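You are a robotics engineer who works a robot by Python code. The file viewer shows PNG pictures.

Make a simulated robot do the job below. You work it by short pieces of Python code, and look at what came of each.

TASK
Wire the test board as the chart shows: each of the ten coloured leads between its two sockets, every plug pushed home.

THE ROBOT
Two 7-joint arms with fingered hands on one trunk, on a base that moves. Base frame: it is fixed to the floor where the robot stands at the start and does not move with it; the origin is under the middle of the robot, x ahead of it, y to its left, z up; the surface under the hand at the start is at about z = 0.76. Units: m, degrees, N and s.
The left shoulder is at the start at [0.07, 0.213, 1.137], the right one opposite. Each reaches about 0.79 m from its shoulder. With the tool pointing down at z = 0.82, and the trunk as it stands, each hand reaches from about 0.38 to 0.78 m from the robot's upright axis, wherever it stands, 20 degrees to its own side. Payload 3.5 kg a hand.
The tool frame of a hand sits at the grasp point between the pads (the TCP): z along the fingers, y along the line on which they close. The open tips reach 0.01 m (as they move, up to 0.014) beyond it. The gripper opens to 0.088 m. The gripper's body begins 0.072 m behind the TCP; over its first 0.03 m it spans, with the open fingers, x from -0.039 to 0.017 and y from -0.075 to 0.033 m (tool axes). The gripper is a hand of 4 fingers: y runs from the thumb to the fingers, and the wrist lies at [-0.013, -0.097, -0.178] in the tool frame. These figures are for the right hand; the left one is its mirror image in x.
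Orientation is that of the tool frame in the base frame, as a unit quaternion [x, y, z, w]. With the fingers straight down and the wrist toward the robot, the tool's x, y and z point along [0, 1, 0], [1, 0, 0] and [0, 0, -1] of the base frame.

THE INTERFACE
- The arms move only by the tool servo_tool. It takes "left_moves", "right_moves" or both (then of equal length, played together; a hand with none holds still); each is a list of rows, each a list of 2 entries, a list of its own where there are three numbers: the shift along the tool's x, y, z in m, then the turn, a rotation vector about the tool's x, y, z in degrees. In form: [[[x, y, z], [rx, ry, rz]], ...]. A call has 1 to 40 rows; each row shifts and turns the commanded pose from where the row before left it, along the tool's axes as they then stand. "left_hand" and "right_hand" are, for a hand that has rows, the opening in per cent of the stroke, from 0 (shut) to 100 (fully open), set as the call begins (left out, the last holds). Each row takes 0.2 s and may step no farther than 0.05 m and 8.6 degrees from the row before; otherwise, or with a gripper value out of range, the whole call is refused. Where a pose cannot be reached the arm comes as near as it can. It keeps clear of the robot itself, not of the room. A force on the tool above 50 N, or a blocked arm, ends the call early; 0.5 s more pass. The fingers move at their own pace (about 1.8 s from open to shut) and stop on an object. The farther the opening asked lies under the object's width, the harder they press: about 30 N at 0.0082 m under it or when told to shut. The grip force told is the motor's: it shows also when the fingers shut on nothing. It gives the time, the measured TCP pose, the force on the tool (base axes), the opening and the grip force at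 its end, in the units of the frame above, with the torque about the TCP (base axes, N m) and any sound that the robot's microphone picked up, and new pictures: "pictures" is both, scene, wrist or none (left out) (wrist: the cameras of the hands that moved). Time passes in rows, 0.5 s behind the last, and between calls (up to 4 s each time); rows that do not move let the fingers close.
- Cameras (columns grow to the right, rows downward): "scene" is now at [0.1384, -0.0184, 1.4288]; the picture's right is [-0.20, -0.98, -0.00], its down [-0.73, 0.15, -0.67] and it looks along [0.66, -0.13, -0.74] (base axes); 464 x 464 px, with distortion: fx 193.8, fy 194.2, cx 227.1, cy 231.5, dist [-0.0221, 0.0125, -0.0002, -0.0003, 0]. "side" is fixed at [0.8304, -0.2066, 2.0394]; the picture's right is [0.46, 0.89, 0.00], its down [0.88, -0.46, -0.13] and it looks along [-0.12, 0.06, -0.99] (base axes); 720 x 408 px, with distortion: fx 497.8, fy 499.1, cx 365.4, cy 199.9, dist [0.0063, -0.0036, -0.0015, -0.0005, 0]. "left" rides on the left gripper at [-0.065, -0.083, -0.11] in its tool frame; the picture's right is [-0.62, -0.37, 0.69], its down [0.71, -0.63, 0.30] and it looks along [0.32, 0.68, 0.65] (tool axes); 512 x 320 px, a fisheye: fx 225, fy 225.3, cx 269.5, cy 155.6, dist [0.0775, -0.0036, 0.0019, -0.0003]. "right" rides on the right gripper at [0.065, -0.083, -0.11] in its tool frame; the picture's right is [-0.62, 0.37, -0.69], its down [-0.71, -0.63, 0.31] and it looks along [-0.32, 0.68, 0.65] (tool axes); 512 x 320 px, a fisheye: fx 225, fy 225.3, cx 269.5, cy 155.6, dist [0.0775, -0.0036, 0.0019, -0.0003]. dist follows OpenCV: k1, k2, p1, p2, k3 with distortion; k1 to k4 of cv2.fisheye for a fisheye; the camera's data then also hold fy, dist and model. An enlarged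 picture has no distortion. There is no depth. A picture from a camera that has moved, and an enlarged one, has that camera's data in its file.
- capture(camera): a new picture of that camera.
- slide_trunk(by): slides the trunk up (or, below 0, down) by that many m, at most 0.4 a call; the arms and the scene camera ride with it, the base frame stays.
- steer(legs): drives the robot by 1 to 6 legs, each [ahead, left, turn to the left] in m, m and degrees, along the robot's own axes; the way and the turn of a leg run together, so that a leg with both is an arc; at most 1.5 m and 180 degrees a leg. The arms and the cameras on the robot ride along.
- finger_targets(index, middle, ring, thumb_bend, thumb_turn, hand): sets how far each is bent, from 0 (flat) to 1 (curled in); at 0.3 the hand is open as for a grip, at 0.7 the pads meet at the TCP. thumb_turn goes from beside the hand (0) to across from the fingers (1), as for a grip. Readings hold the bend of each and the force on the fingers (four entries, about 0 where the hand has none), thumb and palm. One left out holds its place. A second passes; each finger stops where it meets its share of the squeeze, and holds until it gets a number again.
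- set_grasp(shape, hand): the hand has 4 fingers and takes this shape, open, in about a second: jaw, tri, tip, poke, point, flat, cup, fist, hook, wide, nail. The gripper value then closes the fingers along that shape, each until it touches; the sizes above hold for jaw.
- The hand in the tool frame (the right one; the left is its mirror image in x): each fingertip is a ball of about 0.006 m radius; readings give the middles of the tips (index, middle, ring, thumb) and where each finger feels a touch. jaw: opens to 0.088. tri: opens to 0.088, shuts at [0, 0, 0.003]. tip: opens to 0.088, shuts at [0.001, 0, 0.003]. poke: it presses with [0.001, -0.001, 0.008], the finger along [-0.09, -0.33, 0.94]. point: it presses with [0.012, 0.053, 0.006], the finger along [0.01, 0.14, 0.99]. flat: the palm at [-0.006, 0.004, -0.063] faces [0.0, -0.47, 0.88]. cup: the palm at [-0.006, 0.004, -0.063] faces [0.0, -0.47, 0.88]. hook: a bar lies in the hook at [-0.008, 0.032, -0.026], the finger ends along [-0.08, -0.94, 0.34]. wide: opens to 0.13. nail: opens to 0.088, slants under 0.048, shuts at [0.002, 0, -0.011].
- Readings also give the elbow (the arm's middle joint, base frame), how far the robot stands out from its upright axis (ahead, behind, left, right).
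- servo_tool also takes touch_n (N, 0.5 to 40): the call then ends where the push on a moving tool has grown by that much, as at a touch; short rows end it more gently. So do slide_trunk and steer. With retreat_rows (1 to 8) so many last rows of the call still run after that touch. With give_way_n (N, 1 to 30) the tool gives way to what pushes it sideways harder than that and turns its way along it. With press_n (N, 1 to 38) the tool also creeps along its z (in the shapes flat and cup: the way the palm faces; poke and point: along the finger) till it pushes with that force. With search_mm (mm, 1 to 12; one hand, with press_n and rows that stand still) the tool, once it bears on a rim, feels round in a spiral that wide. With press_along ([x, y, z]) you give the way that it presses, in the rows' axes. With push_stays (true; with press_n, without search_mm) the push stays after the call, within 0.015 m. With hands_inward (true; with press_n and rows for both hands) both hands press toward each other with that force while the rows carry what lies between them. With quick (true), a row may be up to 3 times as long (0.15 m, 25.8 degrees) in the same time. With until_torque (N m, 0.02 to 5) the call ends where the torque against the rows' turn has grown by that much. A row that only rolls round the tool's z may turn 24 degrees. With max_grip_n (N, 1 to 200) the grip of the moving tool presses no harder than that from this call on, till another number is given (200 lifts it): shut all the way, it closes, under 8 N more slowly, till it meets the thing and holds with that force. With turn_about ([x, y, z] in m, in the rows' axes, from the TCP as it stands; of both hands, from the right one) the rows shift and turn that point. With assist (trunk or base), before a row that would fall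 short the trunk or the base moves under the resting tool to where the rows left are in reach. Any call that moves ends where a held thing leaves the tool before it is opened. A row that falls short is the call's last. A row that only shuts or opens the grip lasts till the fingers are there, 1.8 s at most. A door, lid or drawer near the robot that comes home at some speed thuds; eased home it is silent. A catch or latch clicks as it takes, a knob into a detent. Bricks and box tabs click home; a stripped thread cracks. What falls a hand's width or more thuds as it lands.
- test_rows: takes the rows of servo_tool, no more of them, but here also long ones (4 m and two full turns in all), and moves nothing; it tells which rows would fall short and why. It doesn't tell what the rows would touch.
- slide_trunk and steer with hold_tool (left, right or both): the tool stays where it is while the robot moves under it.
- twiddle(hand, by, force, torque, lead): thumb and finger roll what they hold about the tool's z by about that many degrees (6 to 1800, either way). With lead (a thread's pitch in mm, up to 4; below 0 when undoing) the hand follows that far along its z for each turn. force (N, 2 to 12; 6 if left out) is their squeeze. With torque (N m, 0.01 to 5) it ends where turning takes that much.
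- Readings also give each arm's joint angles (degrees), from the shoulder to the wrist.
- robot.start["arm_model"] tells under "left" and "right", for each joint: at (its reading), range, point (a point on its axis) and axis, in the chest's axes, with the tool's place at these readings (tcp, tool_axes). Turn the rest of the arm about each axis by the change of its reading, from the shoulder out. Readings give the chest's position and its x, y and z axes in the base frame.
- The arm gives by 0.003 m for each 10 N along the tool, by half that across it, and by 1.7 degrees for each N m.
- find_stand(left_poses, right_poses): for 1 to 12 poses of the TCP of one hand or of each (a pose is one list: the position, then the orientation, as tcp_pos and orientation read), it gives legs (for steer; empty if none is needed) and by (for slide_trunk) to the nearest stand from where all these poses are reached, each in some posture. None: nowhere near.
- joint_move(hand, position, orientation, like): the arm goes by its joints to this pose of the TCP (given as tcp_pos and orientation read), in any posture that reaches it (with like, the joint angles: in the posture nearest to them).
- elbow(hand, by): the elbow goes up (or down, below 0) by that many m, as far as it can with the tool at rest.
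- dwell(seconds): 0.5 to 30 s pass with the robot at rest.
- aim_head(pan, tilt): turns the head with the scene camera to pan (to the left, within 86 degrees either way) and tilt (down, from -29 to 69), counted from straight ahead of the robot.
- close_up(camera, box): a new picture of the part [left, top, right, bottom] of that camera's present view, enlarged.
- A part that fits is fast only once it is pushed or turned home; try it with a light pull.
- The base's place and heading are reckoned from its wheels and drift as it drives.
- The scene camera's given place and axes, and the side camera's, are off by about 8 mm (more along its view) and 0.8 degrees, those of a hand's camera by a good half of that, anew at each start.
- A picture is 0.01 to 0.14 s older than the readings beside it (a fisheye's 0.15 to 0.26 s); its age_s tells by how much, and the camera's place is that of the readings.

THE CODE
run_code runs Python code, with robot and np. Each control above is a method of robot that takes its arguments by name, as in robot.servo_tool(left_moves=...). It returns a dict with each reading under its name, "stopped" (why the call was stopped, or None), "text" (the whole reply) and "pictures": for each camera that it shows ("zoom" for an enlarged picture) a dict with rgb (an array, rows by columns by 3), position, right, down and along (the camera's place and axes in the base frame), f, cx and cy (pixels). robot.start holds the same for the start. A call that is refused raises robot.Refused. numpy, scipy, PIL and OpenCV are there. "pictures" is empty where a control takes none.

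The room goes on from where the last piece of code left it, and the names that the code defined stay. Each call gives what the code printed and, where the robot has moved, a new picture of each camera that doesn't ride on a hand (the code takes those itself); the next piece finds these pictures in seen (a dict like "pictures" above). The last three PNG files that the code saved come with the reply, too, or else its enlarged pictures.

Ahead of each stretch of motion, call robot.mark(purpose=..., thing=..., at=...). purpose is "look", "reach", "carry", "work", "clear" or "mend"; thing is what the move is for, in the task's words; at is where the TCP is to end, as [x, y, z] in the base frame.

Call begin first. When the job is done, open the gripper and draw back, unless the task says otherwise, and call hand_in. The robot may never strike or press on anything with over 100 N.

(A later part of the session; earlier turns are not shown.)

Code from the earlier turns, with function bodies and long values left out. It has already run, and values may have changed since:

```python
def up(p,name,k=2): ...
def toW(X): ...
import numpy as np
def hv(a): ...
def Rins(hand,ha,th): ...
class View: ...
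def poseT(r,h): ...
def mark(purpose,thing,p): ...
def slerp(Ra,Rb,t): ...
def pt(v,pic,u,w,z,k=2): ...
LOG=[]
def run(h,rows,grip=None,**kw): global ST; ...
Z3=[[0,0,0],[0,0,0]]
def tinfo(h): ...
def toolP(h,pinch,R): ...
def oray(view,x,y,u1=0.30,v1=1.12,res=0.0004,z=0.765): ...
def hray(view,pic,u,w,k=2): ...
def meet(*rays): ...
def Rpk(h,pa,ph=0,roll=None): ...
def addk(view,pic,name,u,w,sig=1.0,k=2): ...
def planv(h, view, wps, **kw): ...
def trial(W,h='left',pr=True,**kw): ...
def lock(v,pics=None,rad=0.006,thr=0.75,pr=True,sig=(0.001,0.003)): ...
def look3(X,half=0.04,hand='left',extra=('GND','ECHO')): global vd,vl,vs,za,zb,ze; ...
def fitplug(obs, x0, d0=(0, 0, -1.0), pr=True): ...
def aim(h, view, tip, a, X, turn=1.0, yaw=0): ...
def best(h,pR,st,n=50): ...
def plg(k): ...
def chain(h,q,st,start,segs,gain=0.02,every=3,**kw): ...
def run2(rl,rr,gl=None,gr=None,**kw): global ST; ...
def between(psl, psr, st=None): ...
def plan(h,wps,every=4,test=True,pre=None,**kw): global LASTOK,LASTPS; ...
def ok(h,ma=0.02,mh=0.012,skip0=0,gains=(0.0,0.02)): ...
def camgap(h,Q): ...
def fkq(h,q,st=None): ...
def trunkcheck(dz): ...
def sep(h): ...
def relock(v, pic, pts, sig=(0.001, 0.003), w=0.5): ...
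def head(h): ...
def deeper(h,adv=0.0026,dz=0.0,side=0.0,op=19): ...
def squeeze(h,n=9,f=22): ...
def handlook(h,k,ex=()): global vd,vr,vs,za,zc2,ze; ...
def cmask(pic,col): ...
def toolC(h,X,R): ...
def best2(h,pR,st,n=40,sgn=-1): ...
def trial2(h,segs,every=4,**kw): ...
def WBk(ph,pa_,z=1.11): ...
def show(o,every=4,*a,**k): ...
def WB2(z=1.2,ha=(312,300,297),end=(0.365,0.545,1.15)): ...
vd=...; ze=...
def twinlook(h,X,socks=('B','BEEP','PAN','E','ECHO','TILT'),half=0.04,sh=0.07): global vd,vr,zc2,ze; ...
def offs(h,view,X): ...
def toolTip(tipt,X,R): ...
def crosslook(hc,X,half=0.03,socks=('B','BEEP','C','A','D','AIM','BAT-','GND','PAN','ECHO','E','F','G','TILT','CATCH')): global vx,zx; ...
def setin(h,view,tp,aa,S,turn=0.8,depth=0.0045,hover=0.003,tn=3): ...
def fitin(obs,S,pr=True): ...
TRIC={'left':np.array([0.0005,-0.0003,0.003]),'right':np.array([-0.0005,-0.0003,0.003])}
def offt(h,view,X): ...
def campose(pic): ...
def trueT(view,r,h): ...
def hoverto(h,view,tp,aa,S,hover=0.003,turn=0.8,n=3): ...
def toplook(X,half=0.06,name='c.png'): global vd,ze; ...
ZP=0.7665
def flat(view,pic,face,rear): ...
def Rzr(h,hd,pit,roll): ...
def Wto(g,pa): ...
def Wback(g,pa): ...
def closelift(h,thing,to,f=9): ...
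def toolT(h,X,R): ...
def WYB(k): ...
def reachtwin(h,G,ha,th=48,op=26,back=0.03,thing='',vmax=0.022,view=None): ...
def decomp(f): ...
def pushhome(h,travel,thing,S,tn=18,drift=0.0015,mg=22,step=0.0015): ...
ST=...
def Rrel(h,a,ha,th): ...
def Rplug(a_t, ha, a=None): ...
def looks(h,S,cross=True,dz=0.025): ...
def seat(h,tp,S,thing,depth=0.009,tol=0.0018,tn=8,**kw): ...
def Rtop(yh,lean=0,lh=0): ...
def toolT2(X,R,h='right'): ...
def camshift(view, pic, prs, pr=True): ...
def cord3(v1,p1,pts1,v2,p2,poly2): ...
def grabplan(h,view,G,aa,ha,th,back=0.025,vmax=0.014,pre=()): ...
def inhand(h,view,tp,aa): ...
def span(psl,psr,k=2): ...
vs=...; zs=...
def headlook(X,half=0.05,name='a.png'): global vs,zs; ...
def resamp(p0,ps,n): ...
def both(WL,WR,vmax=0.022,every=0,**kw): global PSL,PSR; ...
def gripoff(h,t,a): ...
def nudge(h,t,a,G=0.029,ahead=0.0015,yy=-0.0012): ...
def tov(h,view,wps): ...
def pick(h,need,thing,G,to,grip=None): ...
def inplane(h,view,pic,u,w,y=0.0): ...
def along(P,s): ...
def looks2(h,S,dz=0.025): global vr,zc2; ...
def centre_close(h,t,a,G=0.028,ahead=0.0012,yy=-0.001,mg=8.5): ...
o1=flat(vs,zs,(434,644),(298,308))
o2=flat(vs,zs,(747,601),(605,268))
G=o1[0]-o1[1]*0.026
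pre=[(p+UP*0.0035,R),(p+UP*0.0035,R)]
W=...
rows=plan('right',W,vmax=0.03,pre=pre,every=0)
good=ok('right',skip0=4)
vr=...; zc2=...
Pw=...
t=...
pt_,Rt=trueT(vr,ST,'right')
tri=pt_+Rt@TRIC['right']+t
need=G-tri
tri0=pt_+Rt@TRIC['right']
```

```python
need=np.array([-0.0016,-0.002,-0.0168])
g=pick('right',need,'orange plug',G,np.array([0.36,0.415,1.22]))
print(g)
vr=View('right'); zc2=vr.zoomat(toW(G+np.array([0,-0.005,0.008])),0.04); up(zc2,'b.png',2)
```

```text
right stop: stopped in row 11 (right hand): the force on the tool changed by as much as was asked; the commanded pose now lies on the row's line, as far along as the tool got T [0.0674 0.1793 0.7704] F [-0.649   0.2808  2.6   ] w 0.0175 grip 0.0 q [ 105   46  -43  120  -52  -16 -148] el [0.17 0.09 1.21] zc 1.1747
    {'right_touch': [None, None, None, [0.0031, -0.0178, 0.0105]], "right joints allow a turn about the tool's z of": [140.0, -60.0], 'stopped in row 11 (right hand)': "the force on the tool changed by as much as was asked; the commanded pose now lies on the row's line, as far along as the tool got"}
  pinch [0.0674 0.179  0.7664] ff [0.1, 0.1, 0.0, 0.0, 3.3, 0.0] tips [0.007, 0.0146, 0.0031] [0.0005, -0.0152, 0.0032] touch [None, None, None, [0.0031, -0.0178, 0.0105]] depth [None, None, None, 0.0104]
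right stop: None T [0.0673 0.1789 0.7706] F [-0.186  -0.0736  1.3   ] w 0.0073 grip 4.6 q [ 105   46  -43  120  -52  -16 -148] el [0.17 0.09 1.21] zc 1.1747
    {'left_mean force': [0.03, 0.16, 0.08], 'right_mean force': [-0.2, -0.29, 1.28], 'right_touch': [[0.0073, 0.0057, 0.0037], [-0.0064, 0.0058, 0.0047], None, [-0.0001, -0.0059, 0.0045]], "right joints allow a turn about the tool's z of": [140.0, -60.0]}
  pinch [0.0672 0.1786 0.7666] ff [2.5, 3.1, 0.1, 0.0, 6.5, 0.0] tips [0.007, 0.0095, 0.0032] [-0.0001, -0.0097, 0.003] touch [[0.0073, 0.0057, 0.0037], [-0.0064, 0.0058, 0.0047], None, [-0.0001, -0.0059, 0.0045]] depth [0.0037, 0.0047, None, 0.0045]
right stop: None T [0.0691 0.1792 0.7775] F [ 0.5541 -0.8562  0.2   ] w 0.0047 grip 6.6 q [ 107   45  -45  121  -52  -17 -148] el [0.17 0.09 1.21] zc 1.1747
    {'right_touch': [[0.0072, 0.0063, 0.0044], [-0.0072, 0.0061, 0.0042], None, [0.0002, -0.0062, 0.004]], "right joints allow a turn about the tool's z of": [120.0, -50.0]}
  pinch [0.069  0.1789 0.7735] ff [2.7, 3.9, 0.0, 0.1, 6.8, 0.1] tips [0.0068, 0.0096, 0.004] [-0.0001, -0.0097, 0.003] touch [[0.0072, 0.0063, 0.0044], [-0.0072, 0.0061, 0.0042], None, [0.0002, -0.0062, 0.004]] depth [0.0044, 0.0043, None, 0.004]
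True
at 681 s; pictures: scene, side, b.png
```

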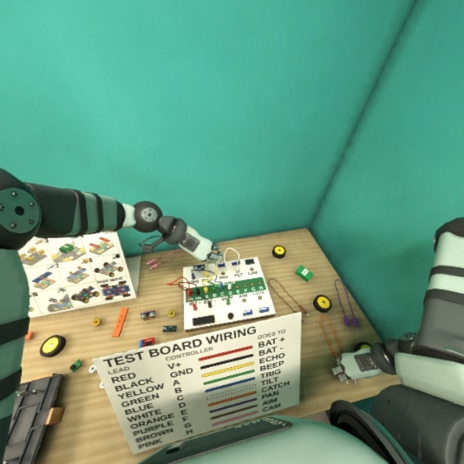

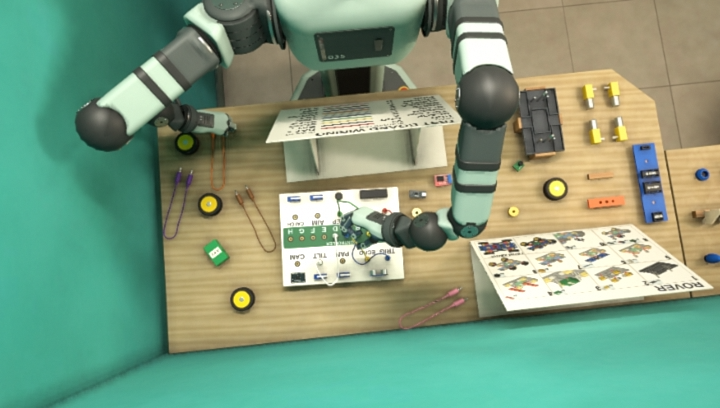

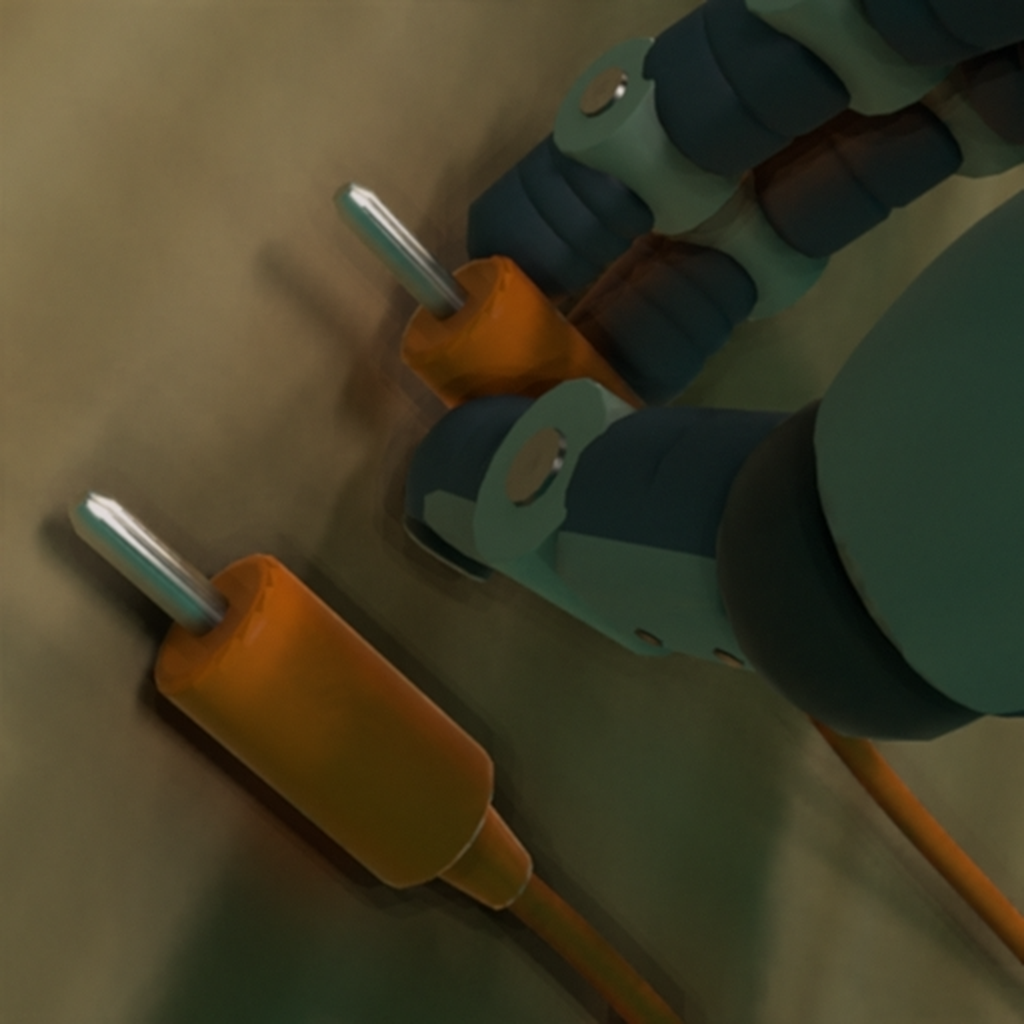

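```python
A=np.array
WU=[(A([0.10,0.225,0.875]),Rtop(85,15,160)),(A([0.135,0.235,0.98]),Rtop(85,25,160)),(A([0.165,0.245,1.09]),Rtop(85,25,140)),(A([0.245,0.295,1.19]),Rtop(85,28,110)),(A([0.35,0.405,1.228]),Rtop(85,40,75))]
rows=plan('right',WU,vmax=0.02)
print(ok('right',skip0=2)); between([],LASTPS)
```

```text
gain 0.0 arm 0.048 wallR @0 hand 0.032 wheels @0 maxerr 0.014 end q [159  26 -11 104 -76 -32 -52]
   0 [0.07  0.182 0.781] q [ 108   45  -44  121  -51  -17 -147] e 0.000 arm 0.048 wallR hand 0.032 wheels self 0.15
   4 [0.088 0.214 0.839] q [ 120   34  -47  129  -46  -26 -135] e 0.000 arm 0.074 wallR hand 0.070 wheels self 0.13
   8 [0.111 0.229 0.908] q [ 133   25  -49  130  -44  -41 -120] e 0.000 arm 0.086 wallR hand 0.061 chart self 0.11
   12 [0.135 0.235 0.981] q [ 145   20  -49  128  -47  -56 -103] e 0.000 arm 0.087 wallR hand 0.057 chart self 0.10
   16 [0.154 0.241 1.055] q [156  19 -53 125 -63 -67 -85] e 0.000 arm 0.074 wallR hand 0.071 chart self 0.10
   20 [0.183 0.254 1.124] q [167  26 -46 117 -78 -71 -58] e 0.000 arm 0.057 wallR hand 0.097 wallR self 0.11
   24 [0.228 0.282 1.177] q [168  33 -30 108 -82 -66 -39] e 0.007 arm 0.063 wallR hand 0.113 wallR self 0.13
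   28 [0.279 0.325 1.209] q [167  34 -21 106 -79 -55 -40] e 0.000 arm 0.088 wallR hand 0.143 wallR self 0.13
   32 [0.327 0.377 1.226] q [164  35  -8 106 -67 -44 -50] e 0.000 arm 0.116 wallR hand 0.185 wallR self 0.12
   35 [0.35  0.405 1.228] q [161  38   1 107 -57 -39 -58] e 0.000 arm 0.108 wallR hand 0.210 wallR self 0.13
gain 0.02 arm 0.048 wallR @0 hand 0.032 wheels @0 maxerr 0.007 end q [161  38   1 107 -57 -39 -58]
36 rows: right hand would fall short: row 24 (row 24: joint 1, 5 at its end (1 is at the shoulder); short by 0.01 m and 1.0 degrees; another posture of the arm reaches the last pose; with assist the robot looks for a place from which the rows are in reach)
NOT RUN: margins too small or out of reach
False
arms apart 0.150 @35
at 681 s; pictures: scene, side
```

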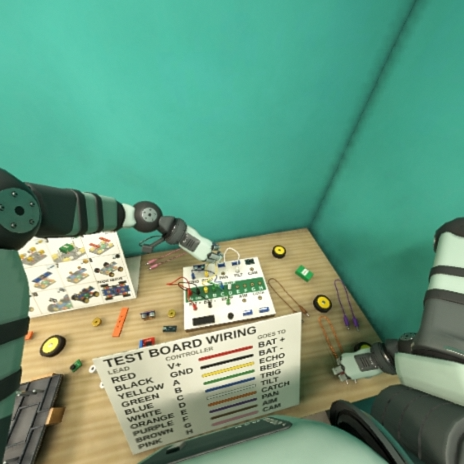

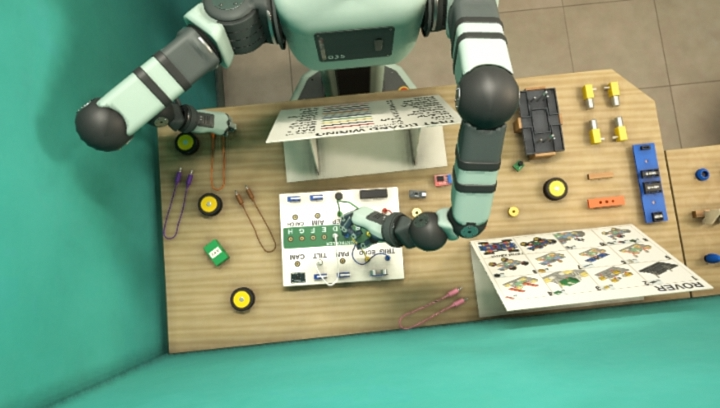

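```python
WU=[(A([0.105,0.235,0.878]),Rtop(85,15,160)),(A([0.15,0.245,0.98]),Rtop(85,25,160)),(A([0.18,0.255,1.09]),Rtop(85,27,135)),(A([0.255,0.305,1.185]),Rtop(85,32,105)),(A([0.35,0.405,1.226]),Rtop(85,40,75))]
rows=plan('right',WU,vmax=0.02)
print(ok('right',skip0=2)); between([],LASTPS)
```

```text
gain 0.0 arm 0.049 wallR @0 hand 0.033 wheels @0 maxerr 0.000 end q [159  28  -9 105 -73 -33 -53]
   0 [0.07  0.182 0.781] q [ 108   45  -44  121  -51  -17 -147] e 0.000 arm 0.049 wallR hand 0.033 wheels self 0.15
   4 [0.089 0.221 0.837] q [ 120   34  -46  130  -45  -25 -136] e 0.000 arm 0.079 wallR hand 0.068 chart self 0.13
   8 [0.117 0.239 0.905] q [ 133   25  -47  131  -43  -39 -119] e 0.000 arm 0.094 wallR hand 0.051 chart self 0.11
   12 [0.148 0.245 0.976] q [ 145   21  -45  127  -46  -55 -100] e 0.000 arm 0.094 wallR hand 0.047 chart self 0.10
   16 [0.168 0.25  1.05 ] q [156  22 -48 123 -61 -65 -82] e 0.000 arm 0.076 wallR hand 0.059 chart self 0.10
   20 [0.196 0.263 1.119] q [165  30 -43 116 -78 -69 -57] e 0.000 arm 0.056 wallR hand 0.098 wallR self 0.12
   24 [0.24  0.293 1.173] q [168  36 -29 110 -79 -64 -43] e 0.002 arm 0.065 wallR hand 0.114 wallR self 0.13
   28 [0.29  0.337 1.206] q [166  37 -17 107 -73 -53 -45] e 0.000 arm 0.094 wallR hand 0.148 wallR self 0.13
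   32 [0.338 0.391 1.225] q [162  36  -4 107 -62 -41 -54] e 0.000 arm 0.111 wallR hand 0.196 wallR self 0.13
   34 [0.35  0.405 1.226] q [161  38   1 108 -56 -39 -58] e 0.000 arm 0.106 wallR hand 0.210 wallR self 0.13
gain 0.02 arm 0.049 wallR @0 hand 0.033 wheels @0 maxerr 0.002 end q [161  38   1 108 -56 -39 -58]
35 rows: every row is in reach
True
arms apart 0.149 @34
at 681 s; pictures: scene, side
```

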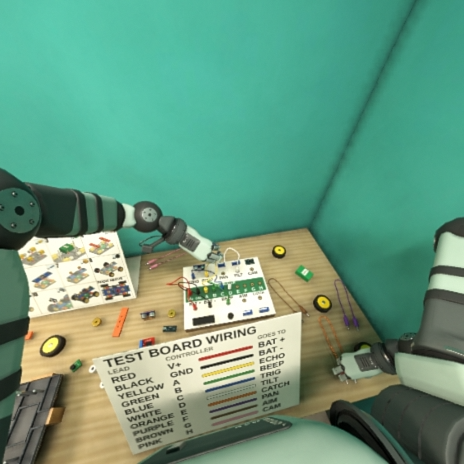

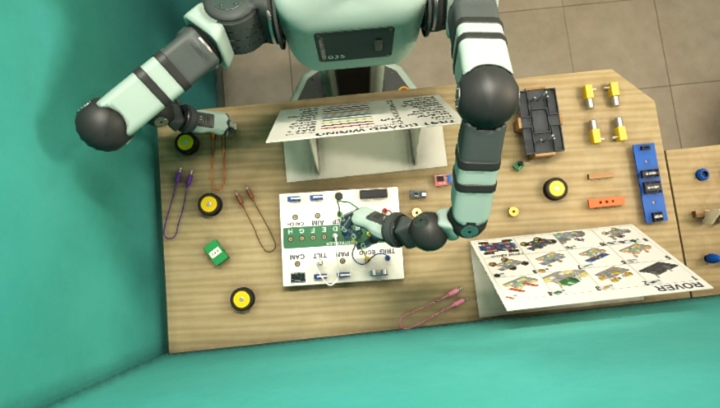

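```python
mark('carry','orange lead',WU[-1][0])
run('right',rows+[Z3]*3)
print(ST['stopped']); tinfo('right')
```

```text
right stop: None T [0.3541 0.4047 1.2261] F [-0.3738 -0.6858  0.1   ] w 0.0048 grip 6.3 q [160  31  -6 106 -68 -36 -53] el [0.09 0.16 1.4 ] zc 1.1742
    {'left_mean force': [-0.15, 0.01, -0.06], 'right_mean force': [0.11, -0.08, -0.32], 'right_touch': [[0.0078, 0.0047, 0.0042], [-0.0073, 0.0056, 0.0041], None, [0.0004, -0.0057, 0.0041]], "right joints allow a turn about the tool's z of": [70.0, -50.0]}
None
  pinch [0.3548 0.4069 1.2228] ff [3.4, 3.5, 0.0, 0.0, 7.1, 0.0] tips [0.0074, 0.0089, 0.0027] [-0.0001, -0.0097, 0.003] touch [[0.0078, 0.0047, 0.0042], [-0.0073, 0.0056, 0.0041], None, [0.0004, -0.0057, 0.0041]] depth [0.001, -0.0012, None, 0.0068]
at 689 s; pictures: scene, side
```

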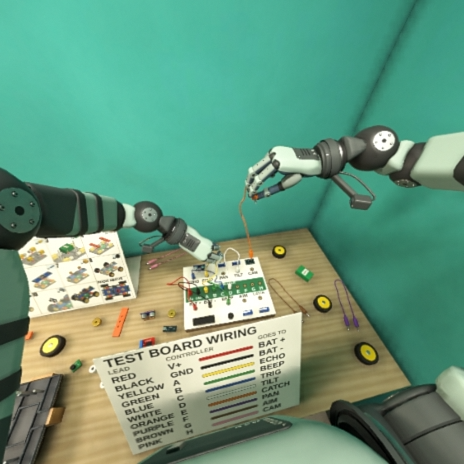

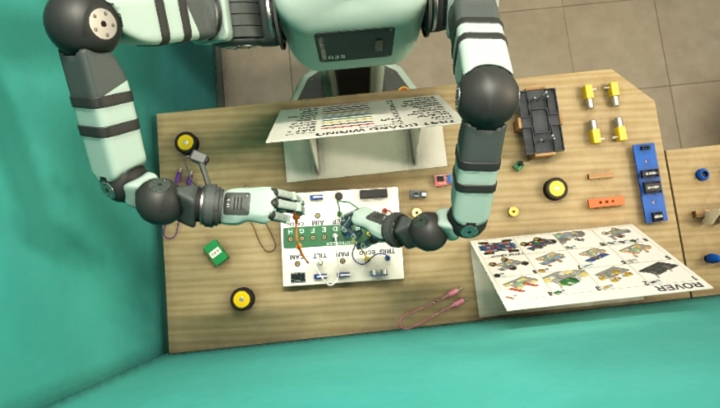

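```python
X=A([0.42,0.385,0.97])
headlook(X,0.07,'b.png'); crosslook('left',X,0.07)
```

```text
scene locked on ['E', 'F', 'G', 'H', 'AIM', 'CATCH', 'PAN', 'CAM'] err mm 0.03 d [-0.  0. -0.] [ 0.    0.   -0.01]
left locked on ['AIM', 'CATCH'] err mm 0.03 d [ 0.4  0.  -0.3] [ 0.02 -0.07 -0.03]
at 692 s; pictures: b.png, a.png
```

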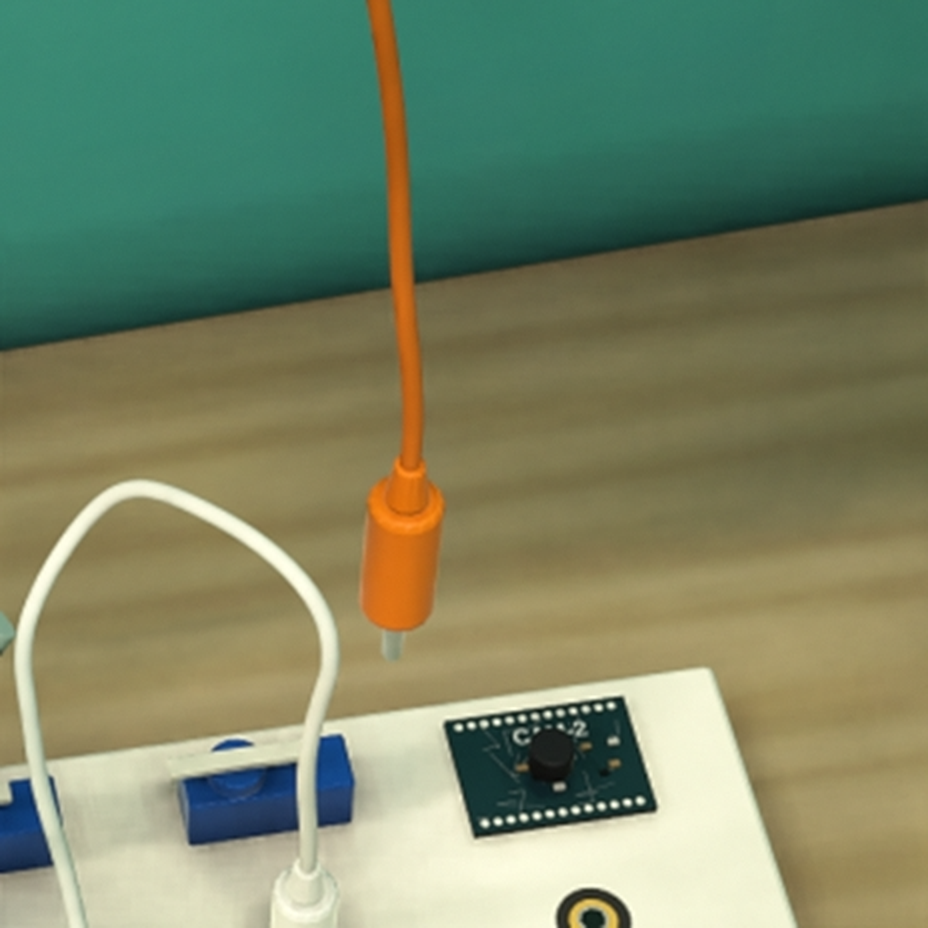

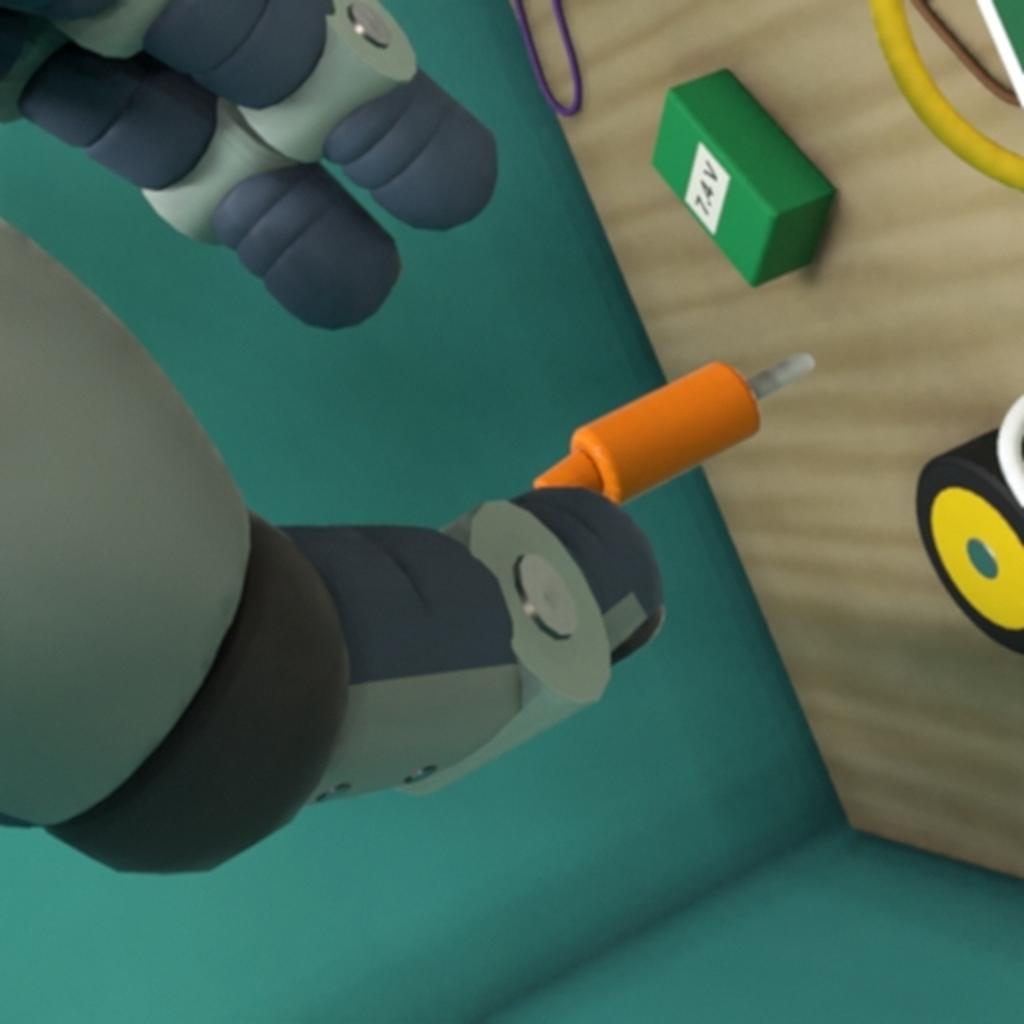

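```python
tp,aa=fitplug([(vs,zs,'tip',391,657),(vs,zs,'rear',406,497),(vs,zs,'boot',411,464),(vx,zx,'tip',813,360),(vx,zx,'rear',596,466)],A([0.42,0.385,0.92]))
vx1,zx1=vx,zx
vr=View('right'); zc2=vr.zoomat(toW(tp-aa*0.07),0.07); lock(vr); up(zc2,'b.png',2)
toplook(tp-aa*0.07,0.05,'c.png')
```

```text
plug tip [0.4221 0.3953 0.9204] dir [-0.056  0.027 -0.998] tilt 3.6 heading 154 max res mm 0.62
right no sockets
side locked on ['E', 'F', 'G', 'H', 'AIM', 'PAN', 'CAM'] err mm 0.06 d [0.  0.  0.1] [-0.   -0.01  0.01]
at 692 s; pictures: b.png, c.png
```

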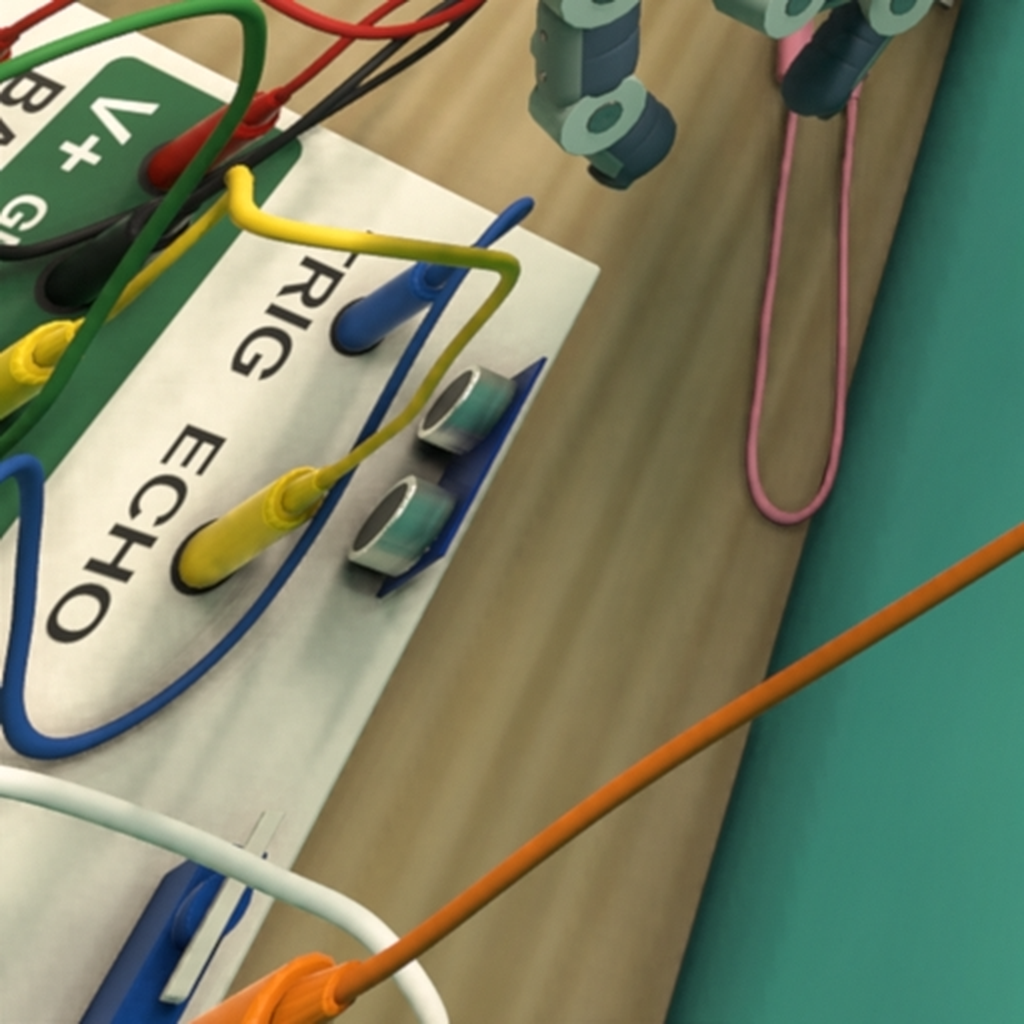

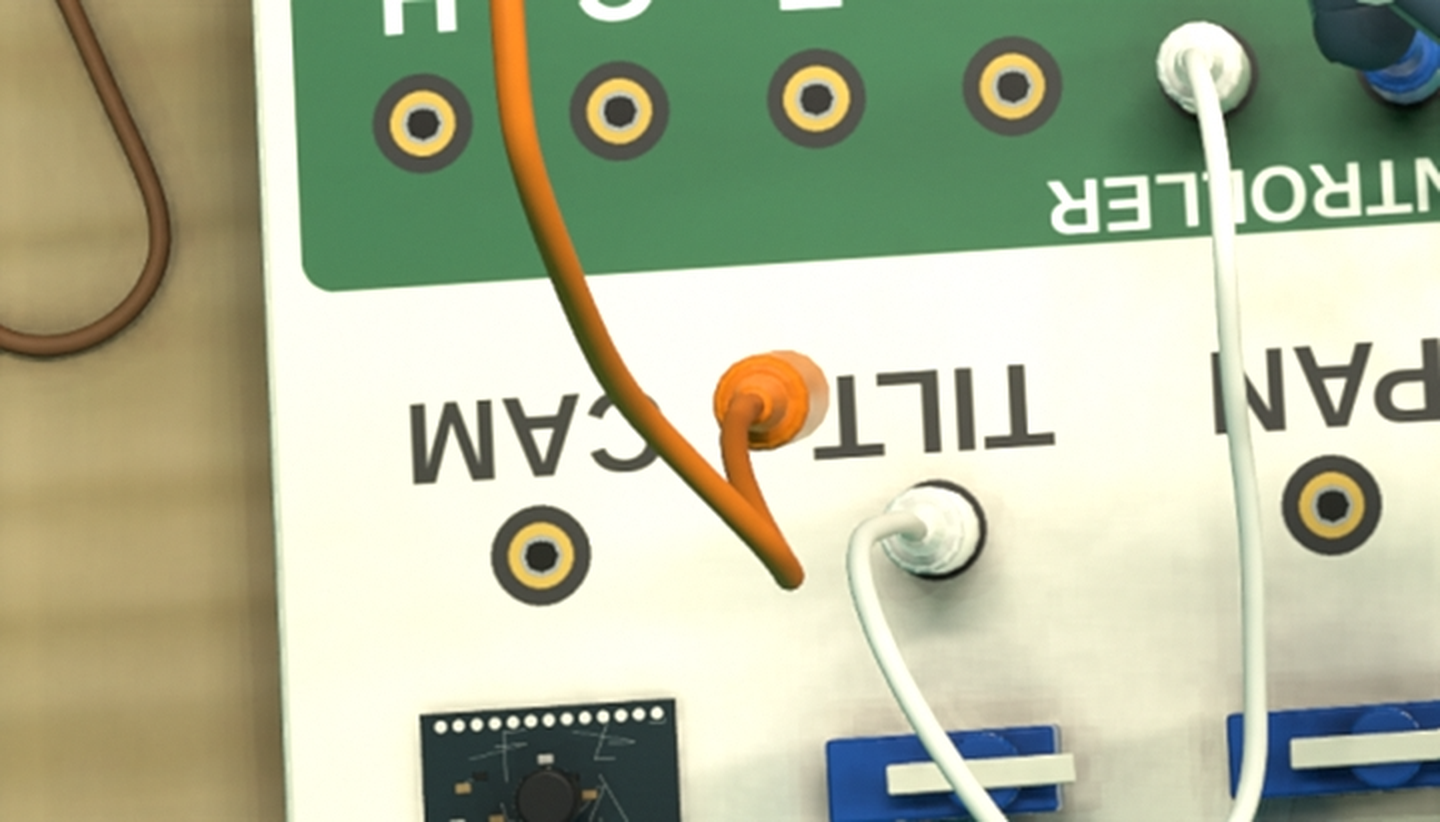

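```python
boot=tp-aa*0.047
P=cord3(vs,zs,[(411,464),(413,400),(405,300),(399,200),(394,100),(380,10)],vr,zc2,[(300,1012),(345,985),(450,918),(600,806),(750,706),(900,612),(1020,538)])
print(boot,P[0]-boot)
P=P-(P[0]-boot)
Gc,ac=along(P,0.055); print(Gc,ac)
rows=grabplan('left',vx1,Gc+hv(304)*0.0015,ac,304,48)
good=ok('left'); between(LASTPS,[])
```

```text
(411, 464) [350. 982.] [0.4245 0.3942 0.9679] 0.1
(413, 400) [445. 921.] [0.4253 0.3946 0.9827] 0.1
(405, 300) [592. 812.] [0.4262 0.3969 1.0055] 0.0
(399, 200) [727. 721.] [0.4281 0.3985 1.0259] 0.0
(394, 100) [850. 643.] [0.4303 0.3998 1.0446] 0.2
(380, 10) [958. 576.] [0.4336 0.4018 1.0597] 0.1
[0.4247 0.394  0.9673] [-0.0002  0.0001  0.0006]
[0.428  0.3982 1.022 ] [-0.098  -0.0749 -0.9924]
gain 0.0 arm 0.132 chart @9 hand 0.152 wallB @9 maxerr 0.000 end q [ 114   -5   18   66  -61  -30 -106]
gain 0.02 arm 0.129 chart @9 hand 0.152 wallB @9 maxerr 0.000 end q [ 111    4   37   73  -37  -39 -123]
10 rows: every row is in reach
arms apart 0.109 @7
at 692 s; pictures: scene, side
```

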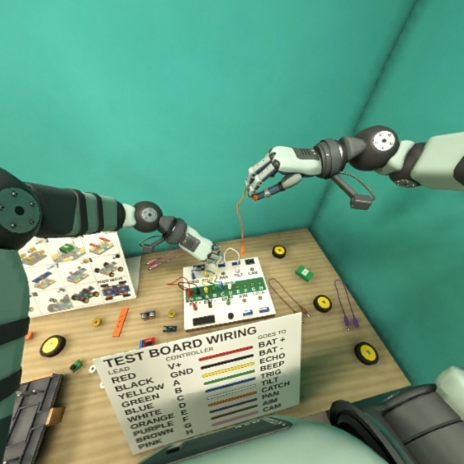

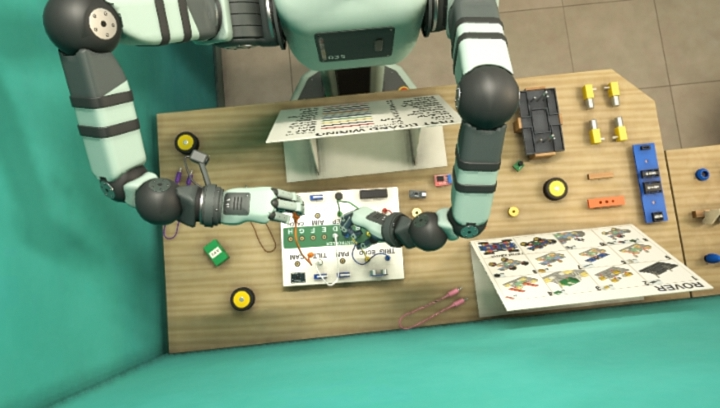

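```python
if good:
    mark('reach','orange cord',Gc)
    run('left',rows+[Z3]*2)
    print(ST['stopped']); tinfo('left')
    headlook(Gc,0.04,'b.png'); crosslook('left',Gc,0.035)
```

```text
left stop: None T [0.4263 0.4001 1.0252] F [-0.0736  0.186  -0.5   ] w 0.0268 grip 0.0 q [ 115   -6   17   67  -61  -30 -106] el [0.26 0.71 1.27] zc 1.1742
    {'left_mean force': [0.06, 0.17, -0.01], 'right_mean force': [-0.48, 0.16, 0.12], 'right_touch': [[0.0069, 0.005, 0.0042], [-0.0065, 0.0051, 0.0039], None, [-0.0005, -0.0062, 0.0041]], "left joints allow a turn about the tool's z of": [50.0, -130.0]}
None
  pinch [0.428  0.3976 1.0225] ff [0.0, 0.0, 0.0, 0.0, 0.0, 0.1] tips [-0.007, 0.0193, 0.0029] [0.0002, -0.0191, 0.0026] touch None depth None
scene locked on ['E', 'F', 'G', 'H', 'AIM', 'CATCH', 'PAN', 'CAM'] err mm 0.03 d [-0.  -0.  -0.1] [-0.    0.   -0.01]
left locked on ['AIM', 'F', 'G', 'H', 'CATCH'] err mm 0.04 d [-0.7 -1.7  0.2] [-0.16  0.05 -0.04]
at 694 s; pictures: scene, side, b.png, a.png
```

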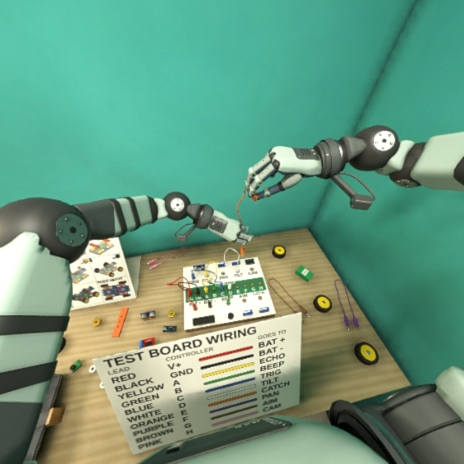

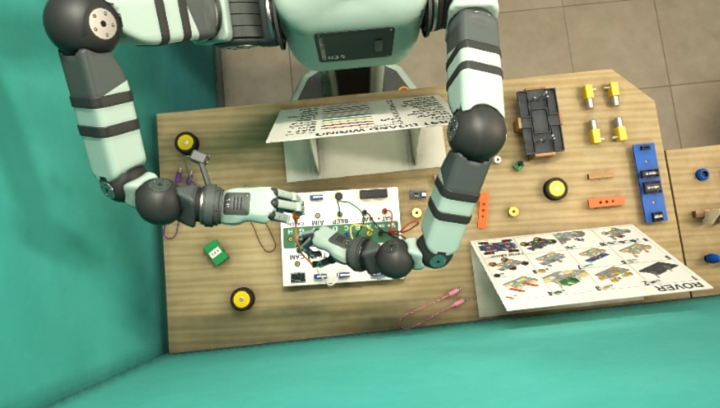

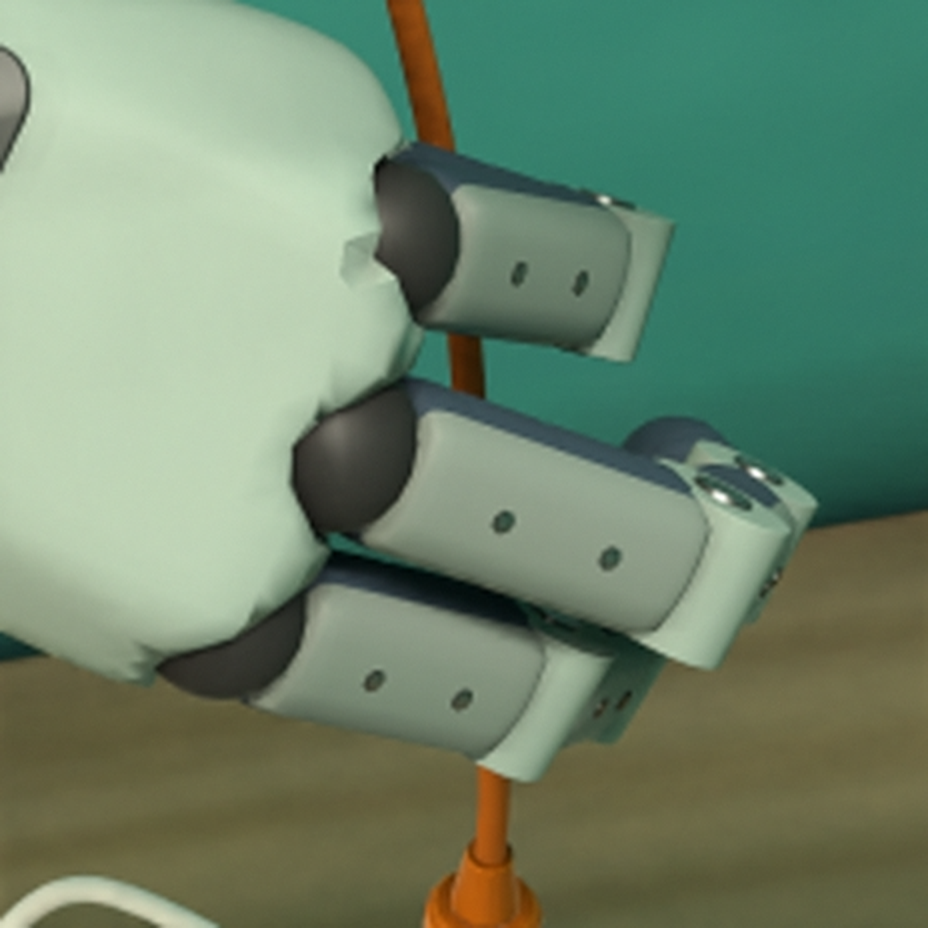

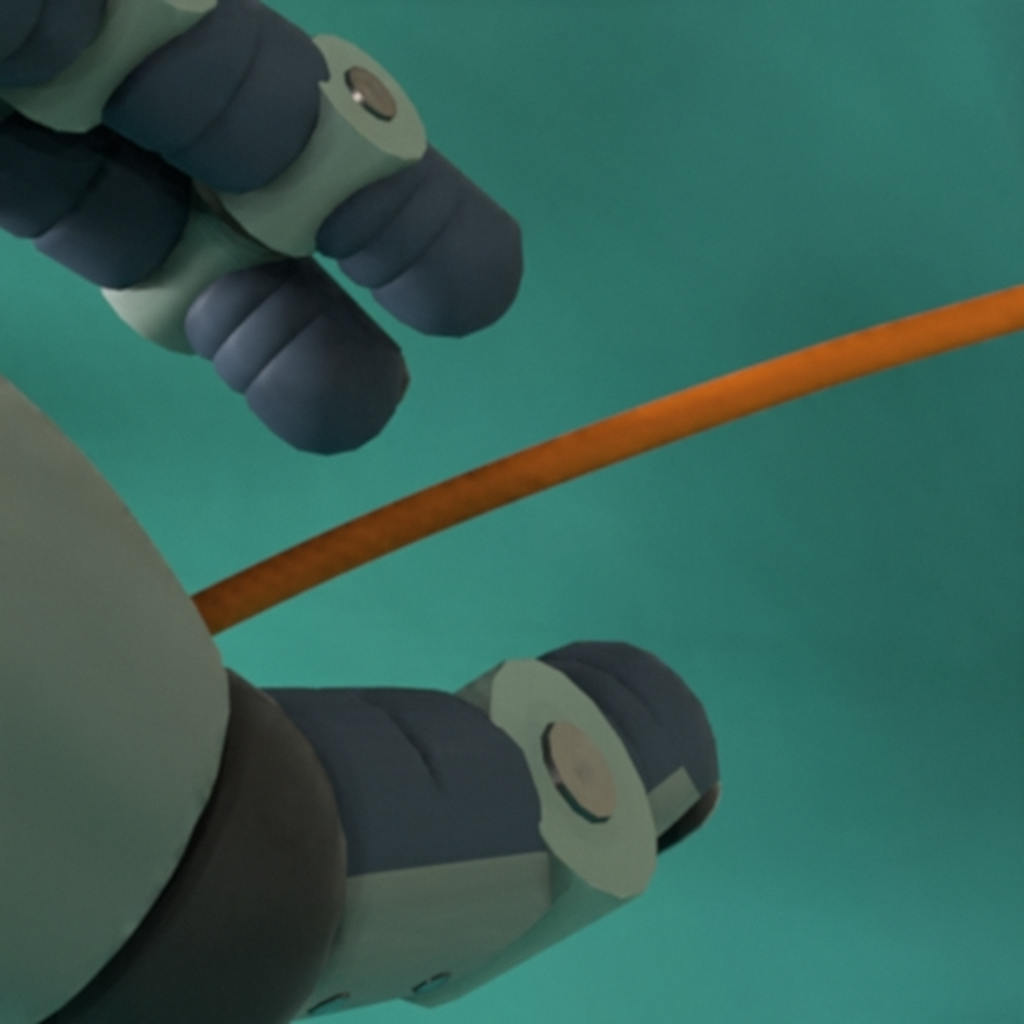

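```python
P=cord3(vx,zx,[(1010,310),(700,405),(512,475),(400,520),(210,612)],vs,zs,[(492,850),(494,770),(486,580),(470,390),(463,335),(435,140),(405,5)])
pt_,Rt=trueT(vx,ST,'left')
print(np.round([(Rt.T@(x-pt_))*1000 for x in P],1))
c=P[2]; a=(P[1]-P[3]); a/=np.linalg.norm(a)
t=Rt.T@(c+a*0.028-pt_); at=Rt.T@a
print(gripoff('left',t,at))
```

```text
(1010, 310) [494. 760.] [0.4253 0.3946 0.9819] 0.2
(700, 405) [487. 599.] [0.4258 0.3967 1.0071] 0.2
(512, 475) [478. 487.] [0.4271 0.3981 1.0221] 0.2
(400, 520) [473. 424.] [0.4279 0.3989 1.0306] 0.1
(210, 612) [458. 300.] [0.4306 0.4005 1.0451] 0.2
[[-30.6  -1.1  29.2]
 [-12.7   0.5  11.4]
 [ -1.7   0.5   1.1]
 [  4.6   0.4  -4.8]
 [ 15.8  -0.8 -14.5]]
along 28.3 mm; tripod is ahead of the axis by 2.9, toward the fingers by -0.8
(np.float64(0.02828659449130751), np.float64(0.0028712767956311476), np.float64(-0.0007682169409791874))
at 694 s; pictures: none, as the robot has not moved
```

```python
run('left',nudge('left',t,at,0.028,0.0016,-0.0005)+[Z3]*6,0,max_grip_n=7)
tinfo('left')
pl,Rl=poseT(ST,'left'); pr,Rr=poseT(ST,'right')
WL=[(A([0.425,0.43,1.08]),slerp(Rl,Rins('left',304,48),0.5)),(A([0.41,0.45,1.168]),Rins('left',304,48))]
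R1=Rins('right',64,48)
WR=[(A([0.368,0.325,1.195]),slerp(Rr,R1,0.25)),(A([0.40,0.29,1.115]),slerp(Rr,R1,0.55)),(A([0.425,0.33,1.03]),slerp(Rr,R1,0.85)),(A([0.43,0.385,0.998]),R1)]
rl,rr,good,d=both(WL,WR)
print(good,d,len(rl))
```

```text
along 28.3 mm; tripod is ahead of the axis by 2.9, toward the fingers by -0.8
left stop: None T [0.4255 0.4008 1.0252] F [ 0.7613 -0.0212  0.2   ] w 0.0 grip 7.0 q [ 115   -6   17   68  -61  -29 -106] el [0.26 0.71 1.28] zc 1.1742
    {'left_mean force': [0.08, -0.1, 0.08], 'right_mean force': [0.25, -0.09, -0.17], 'right_touch': [[0.0074, 0.005, 0.0044], [-0.0067, 0.0051, 0.0035], None, [-0.0002, -0.0063, 0.0045]], "left joints allow a turn about the tool's z of": [50.0, -130.0]}
  pinch [0.4271 0.3983 1.0225] ff [0.0, 0.0, 0.1, 0.0, 0.0, 0.0] tips [-0.0069, -0.0024, 0.0021] [0.0002, -0.0035, 0.0017] touch None depth None
gain 0.0 arm 0.134 chart @0 hand 0.153 wallB @0 maxerr 0.000 end q [137   1  17  76 -65 -38 -98]
gain 0.02 arm 0.134 chart @0 hand 0.153 wallB @0 maxerr 0.000 end q [ 134   12   37   82  -37  -47 -114]
10 rows: every row is in reach
gain 0.0 arm 0.064 wallR @8 hand 0.106 wallR @10 maxerr 0.000 end q [ 110   24    8   61  -82  -61 -116]
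gain 0.02 arm 0.053 wallR @8 hand 0.106 wallR @10 maxerr 0.000 end q [ 115   32   19   74  -50  -68 -139]
21 rows: every row is in reach
arms apart 0.104 @7
hand distance [0.211 0.2   0.185 0.168 0.154 0.149 0.148 0.155 0.169 0.179 0.183]
True 0.1039804422049791 21
at 697 s; pictures: scene, side
```

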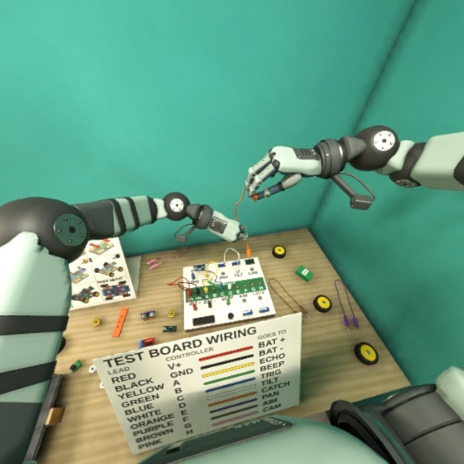

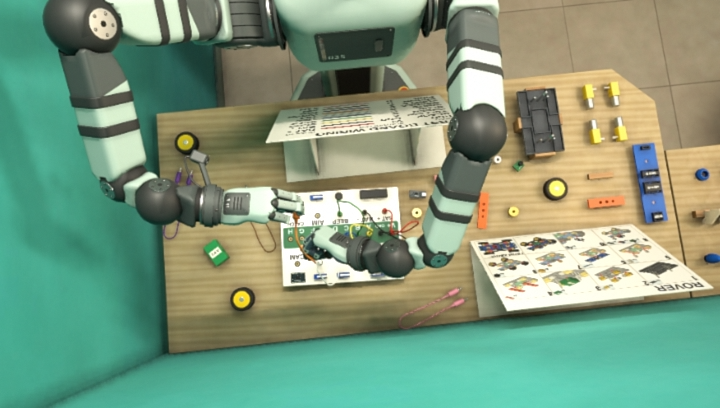

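```python
crosslook('left',Gc,0.035)
vr=View('right'); zc2=vr.zoomat(toW(Gc),0.04); up(zc2,'b.png',2)
print(ST['text'])
print(type(LOG),len(LOG))
```

```text
left locked on ['AIM', 'F', 'G', 'H', 'CATCH'] err mm 0.04 d [-0.1 -0.3 -0.7] [ 0.01  0.   -0.06]
time_s: 697.1
left_tcp_pos: [0.7618, -0.2962, 1.0252]
left_orientation: [0.725, -0.552, 0.283, 0.3]
left_contact_force: [0.7, -0.3, 0.2]
left_mean force: [0.08, -0.1, 0.08]
left_torque: [0.0, -0.02, -0.02]
left_grip_width: 0.0
left_finger_force: 7.0
left_shape: tri
left_bend: [0.72, 0.71, 1.0, 0.7, 1.0]
left_finger forces: [0.0, 0.0, 0.1, 0.0, 0.0, 0.0]
left_fingertips: [[-0.0069, -0.0024, 0.0021], [0.0059, 0.0022, 0.0031], [0.0208, -0.0039, -0.0542], [0.0002, -0.0035, 0.0017]]
left_joint angles: [115.1, -5.6, 17.2, 67.9, -61.4, -29.4, -106.5]
left_elbow: [0.7214, 0.048, 1.2751]
right_tcp_pos: [0.6969, -0.2665, 1.2261]
right_orientation: [0.218, 0.914, 0.316, 0.132]
right_contact_force: [0.4, -0.1, 0.0]
right_mean force: [0.25, -0.09, -0.17]
right_torque: [0.01, 0.04, -0.03]
right_grip_width: 0.0048
right_finger_force: 6.6
right_shape: tri
right_bend: [0.67, 0.68, 1.0, 0.68, 1.0]
right_finger forces: [3.7, 3.1, 0.0, 0.0, 7.0, 0.1]
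right_fingertips: [[0.0074, 0.0085, 0.0018], [-0.0074, 0.0086, 0.0031], [-0.0209, -0.0047, -0.0545], [-0.0005, -0.0105, 0.003]]
right_touch: [[0.0074, 0.005, 0.0044], [-0.0067, 0.0051, 0.0035], -, [-0.0002, -0.0063, 0.0045]]
right_joint angles: [160.5, 31.1, -6.3, 105.7, -68.3, -35.5, -53.4]
right_elbow: [0.3688, -0.395, 1.4028]
left joints allow a turn about the tool's z of: [50.0, -130.0]
trunk travel left (down, up): [-0.738, 0.102]
robot x, y, heading: [0.338, 0.0109, -21.7]
stands out: [0.591, 0.265, 0.27, 0.433]
chest position: [0.3386, 0.0132, 1.1742]
chest axes: [[0.9288, -0.3705, -0.0034], [0.3705, 0.9288, 0.0012], [0.0027, -0.0024, 1.0]]
head pan, tilt: [-11.6, 47.8]
<class 'list'> 218
at 697 s; pictures: a.png, b.png
```

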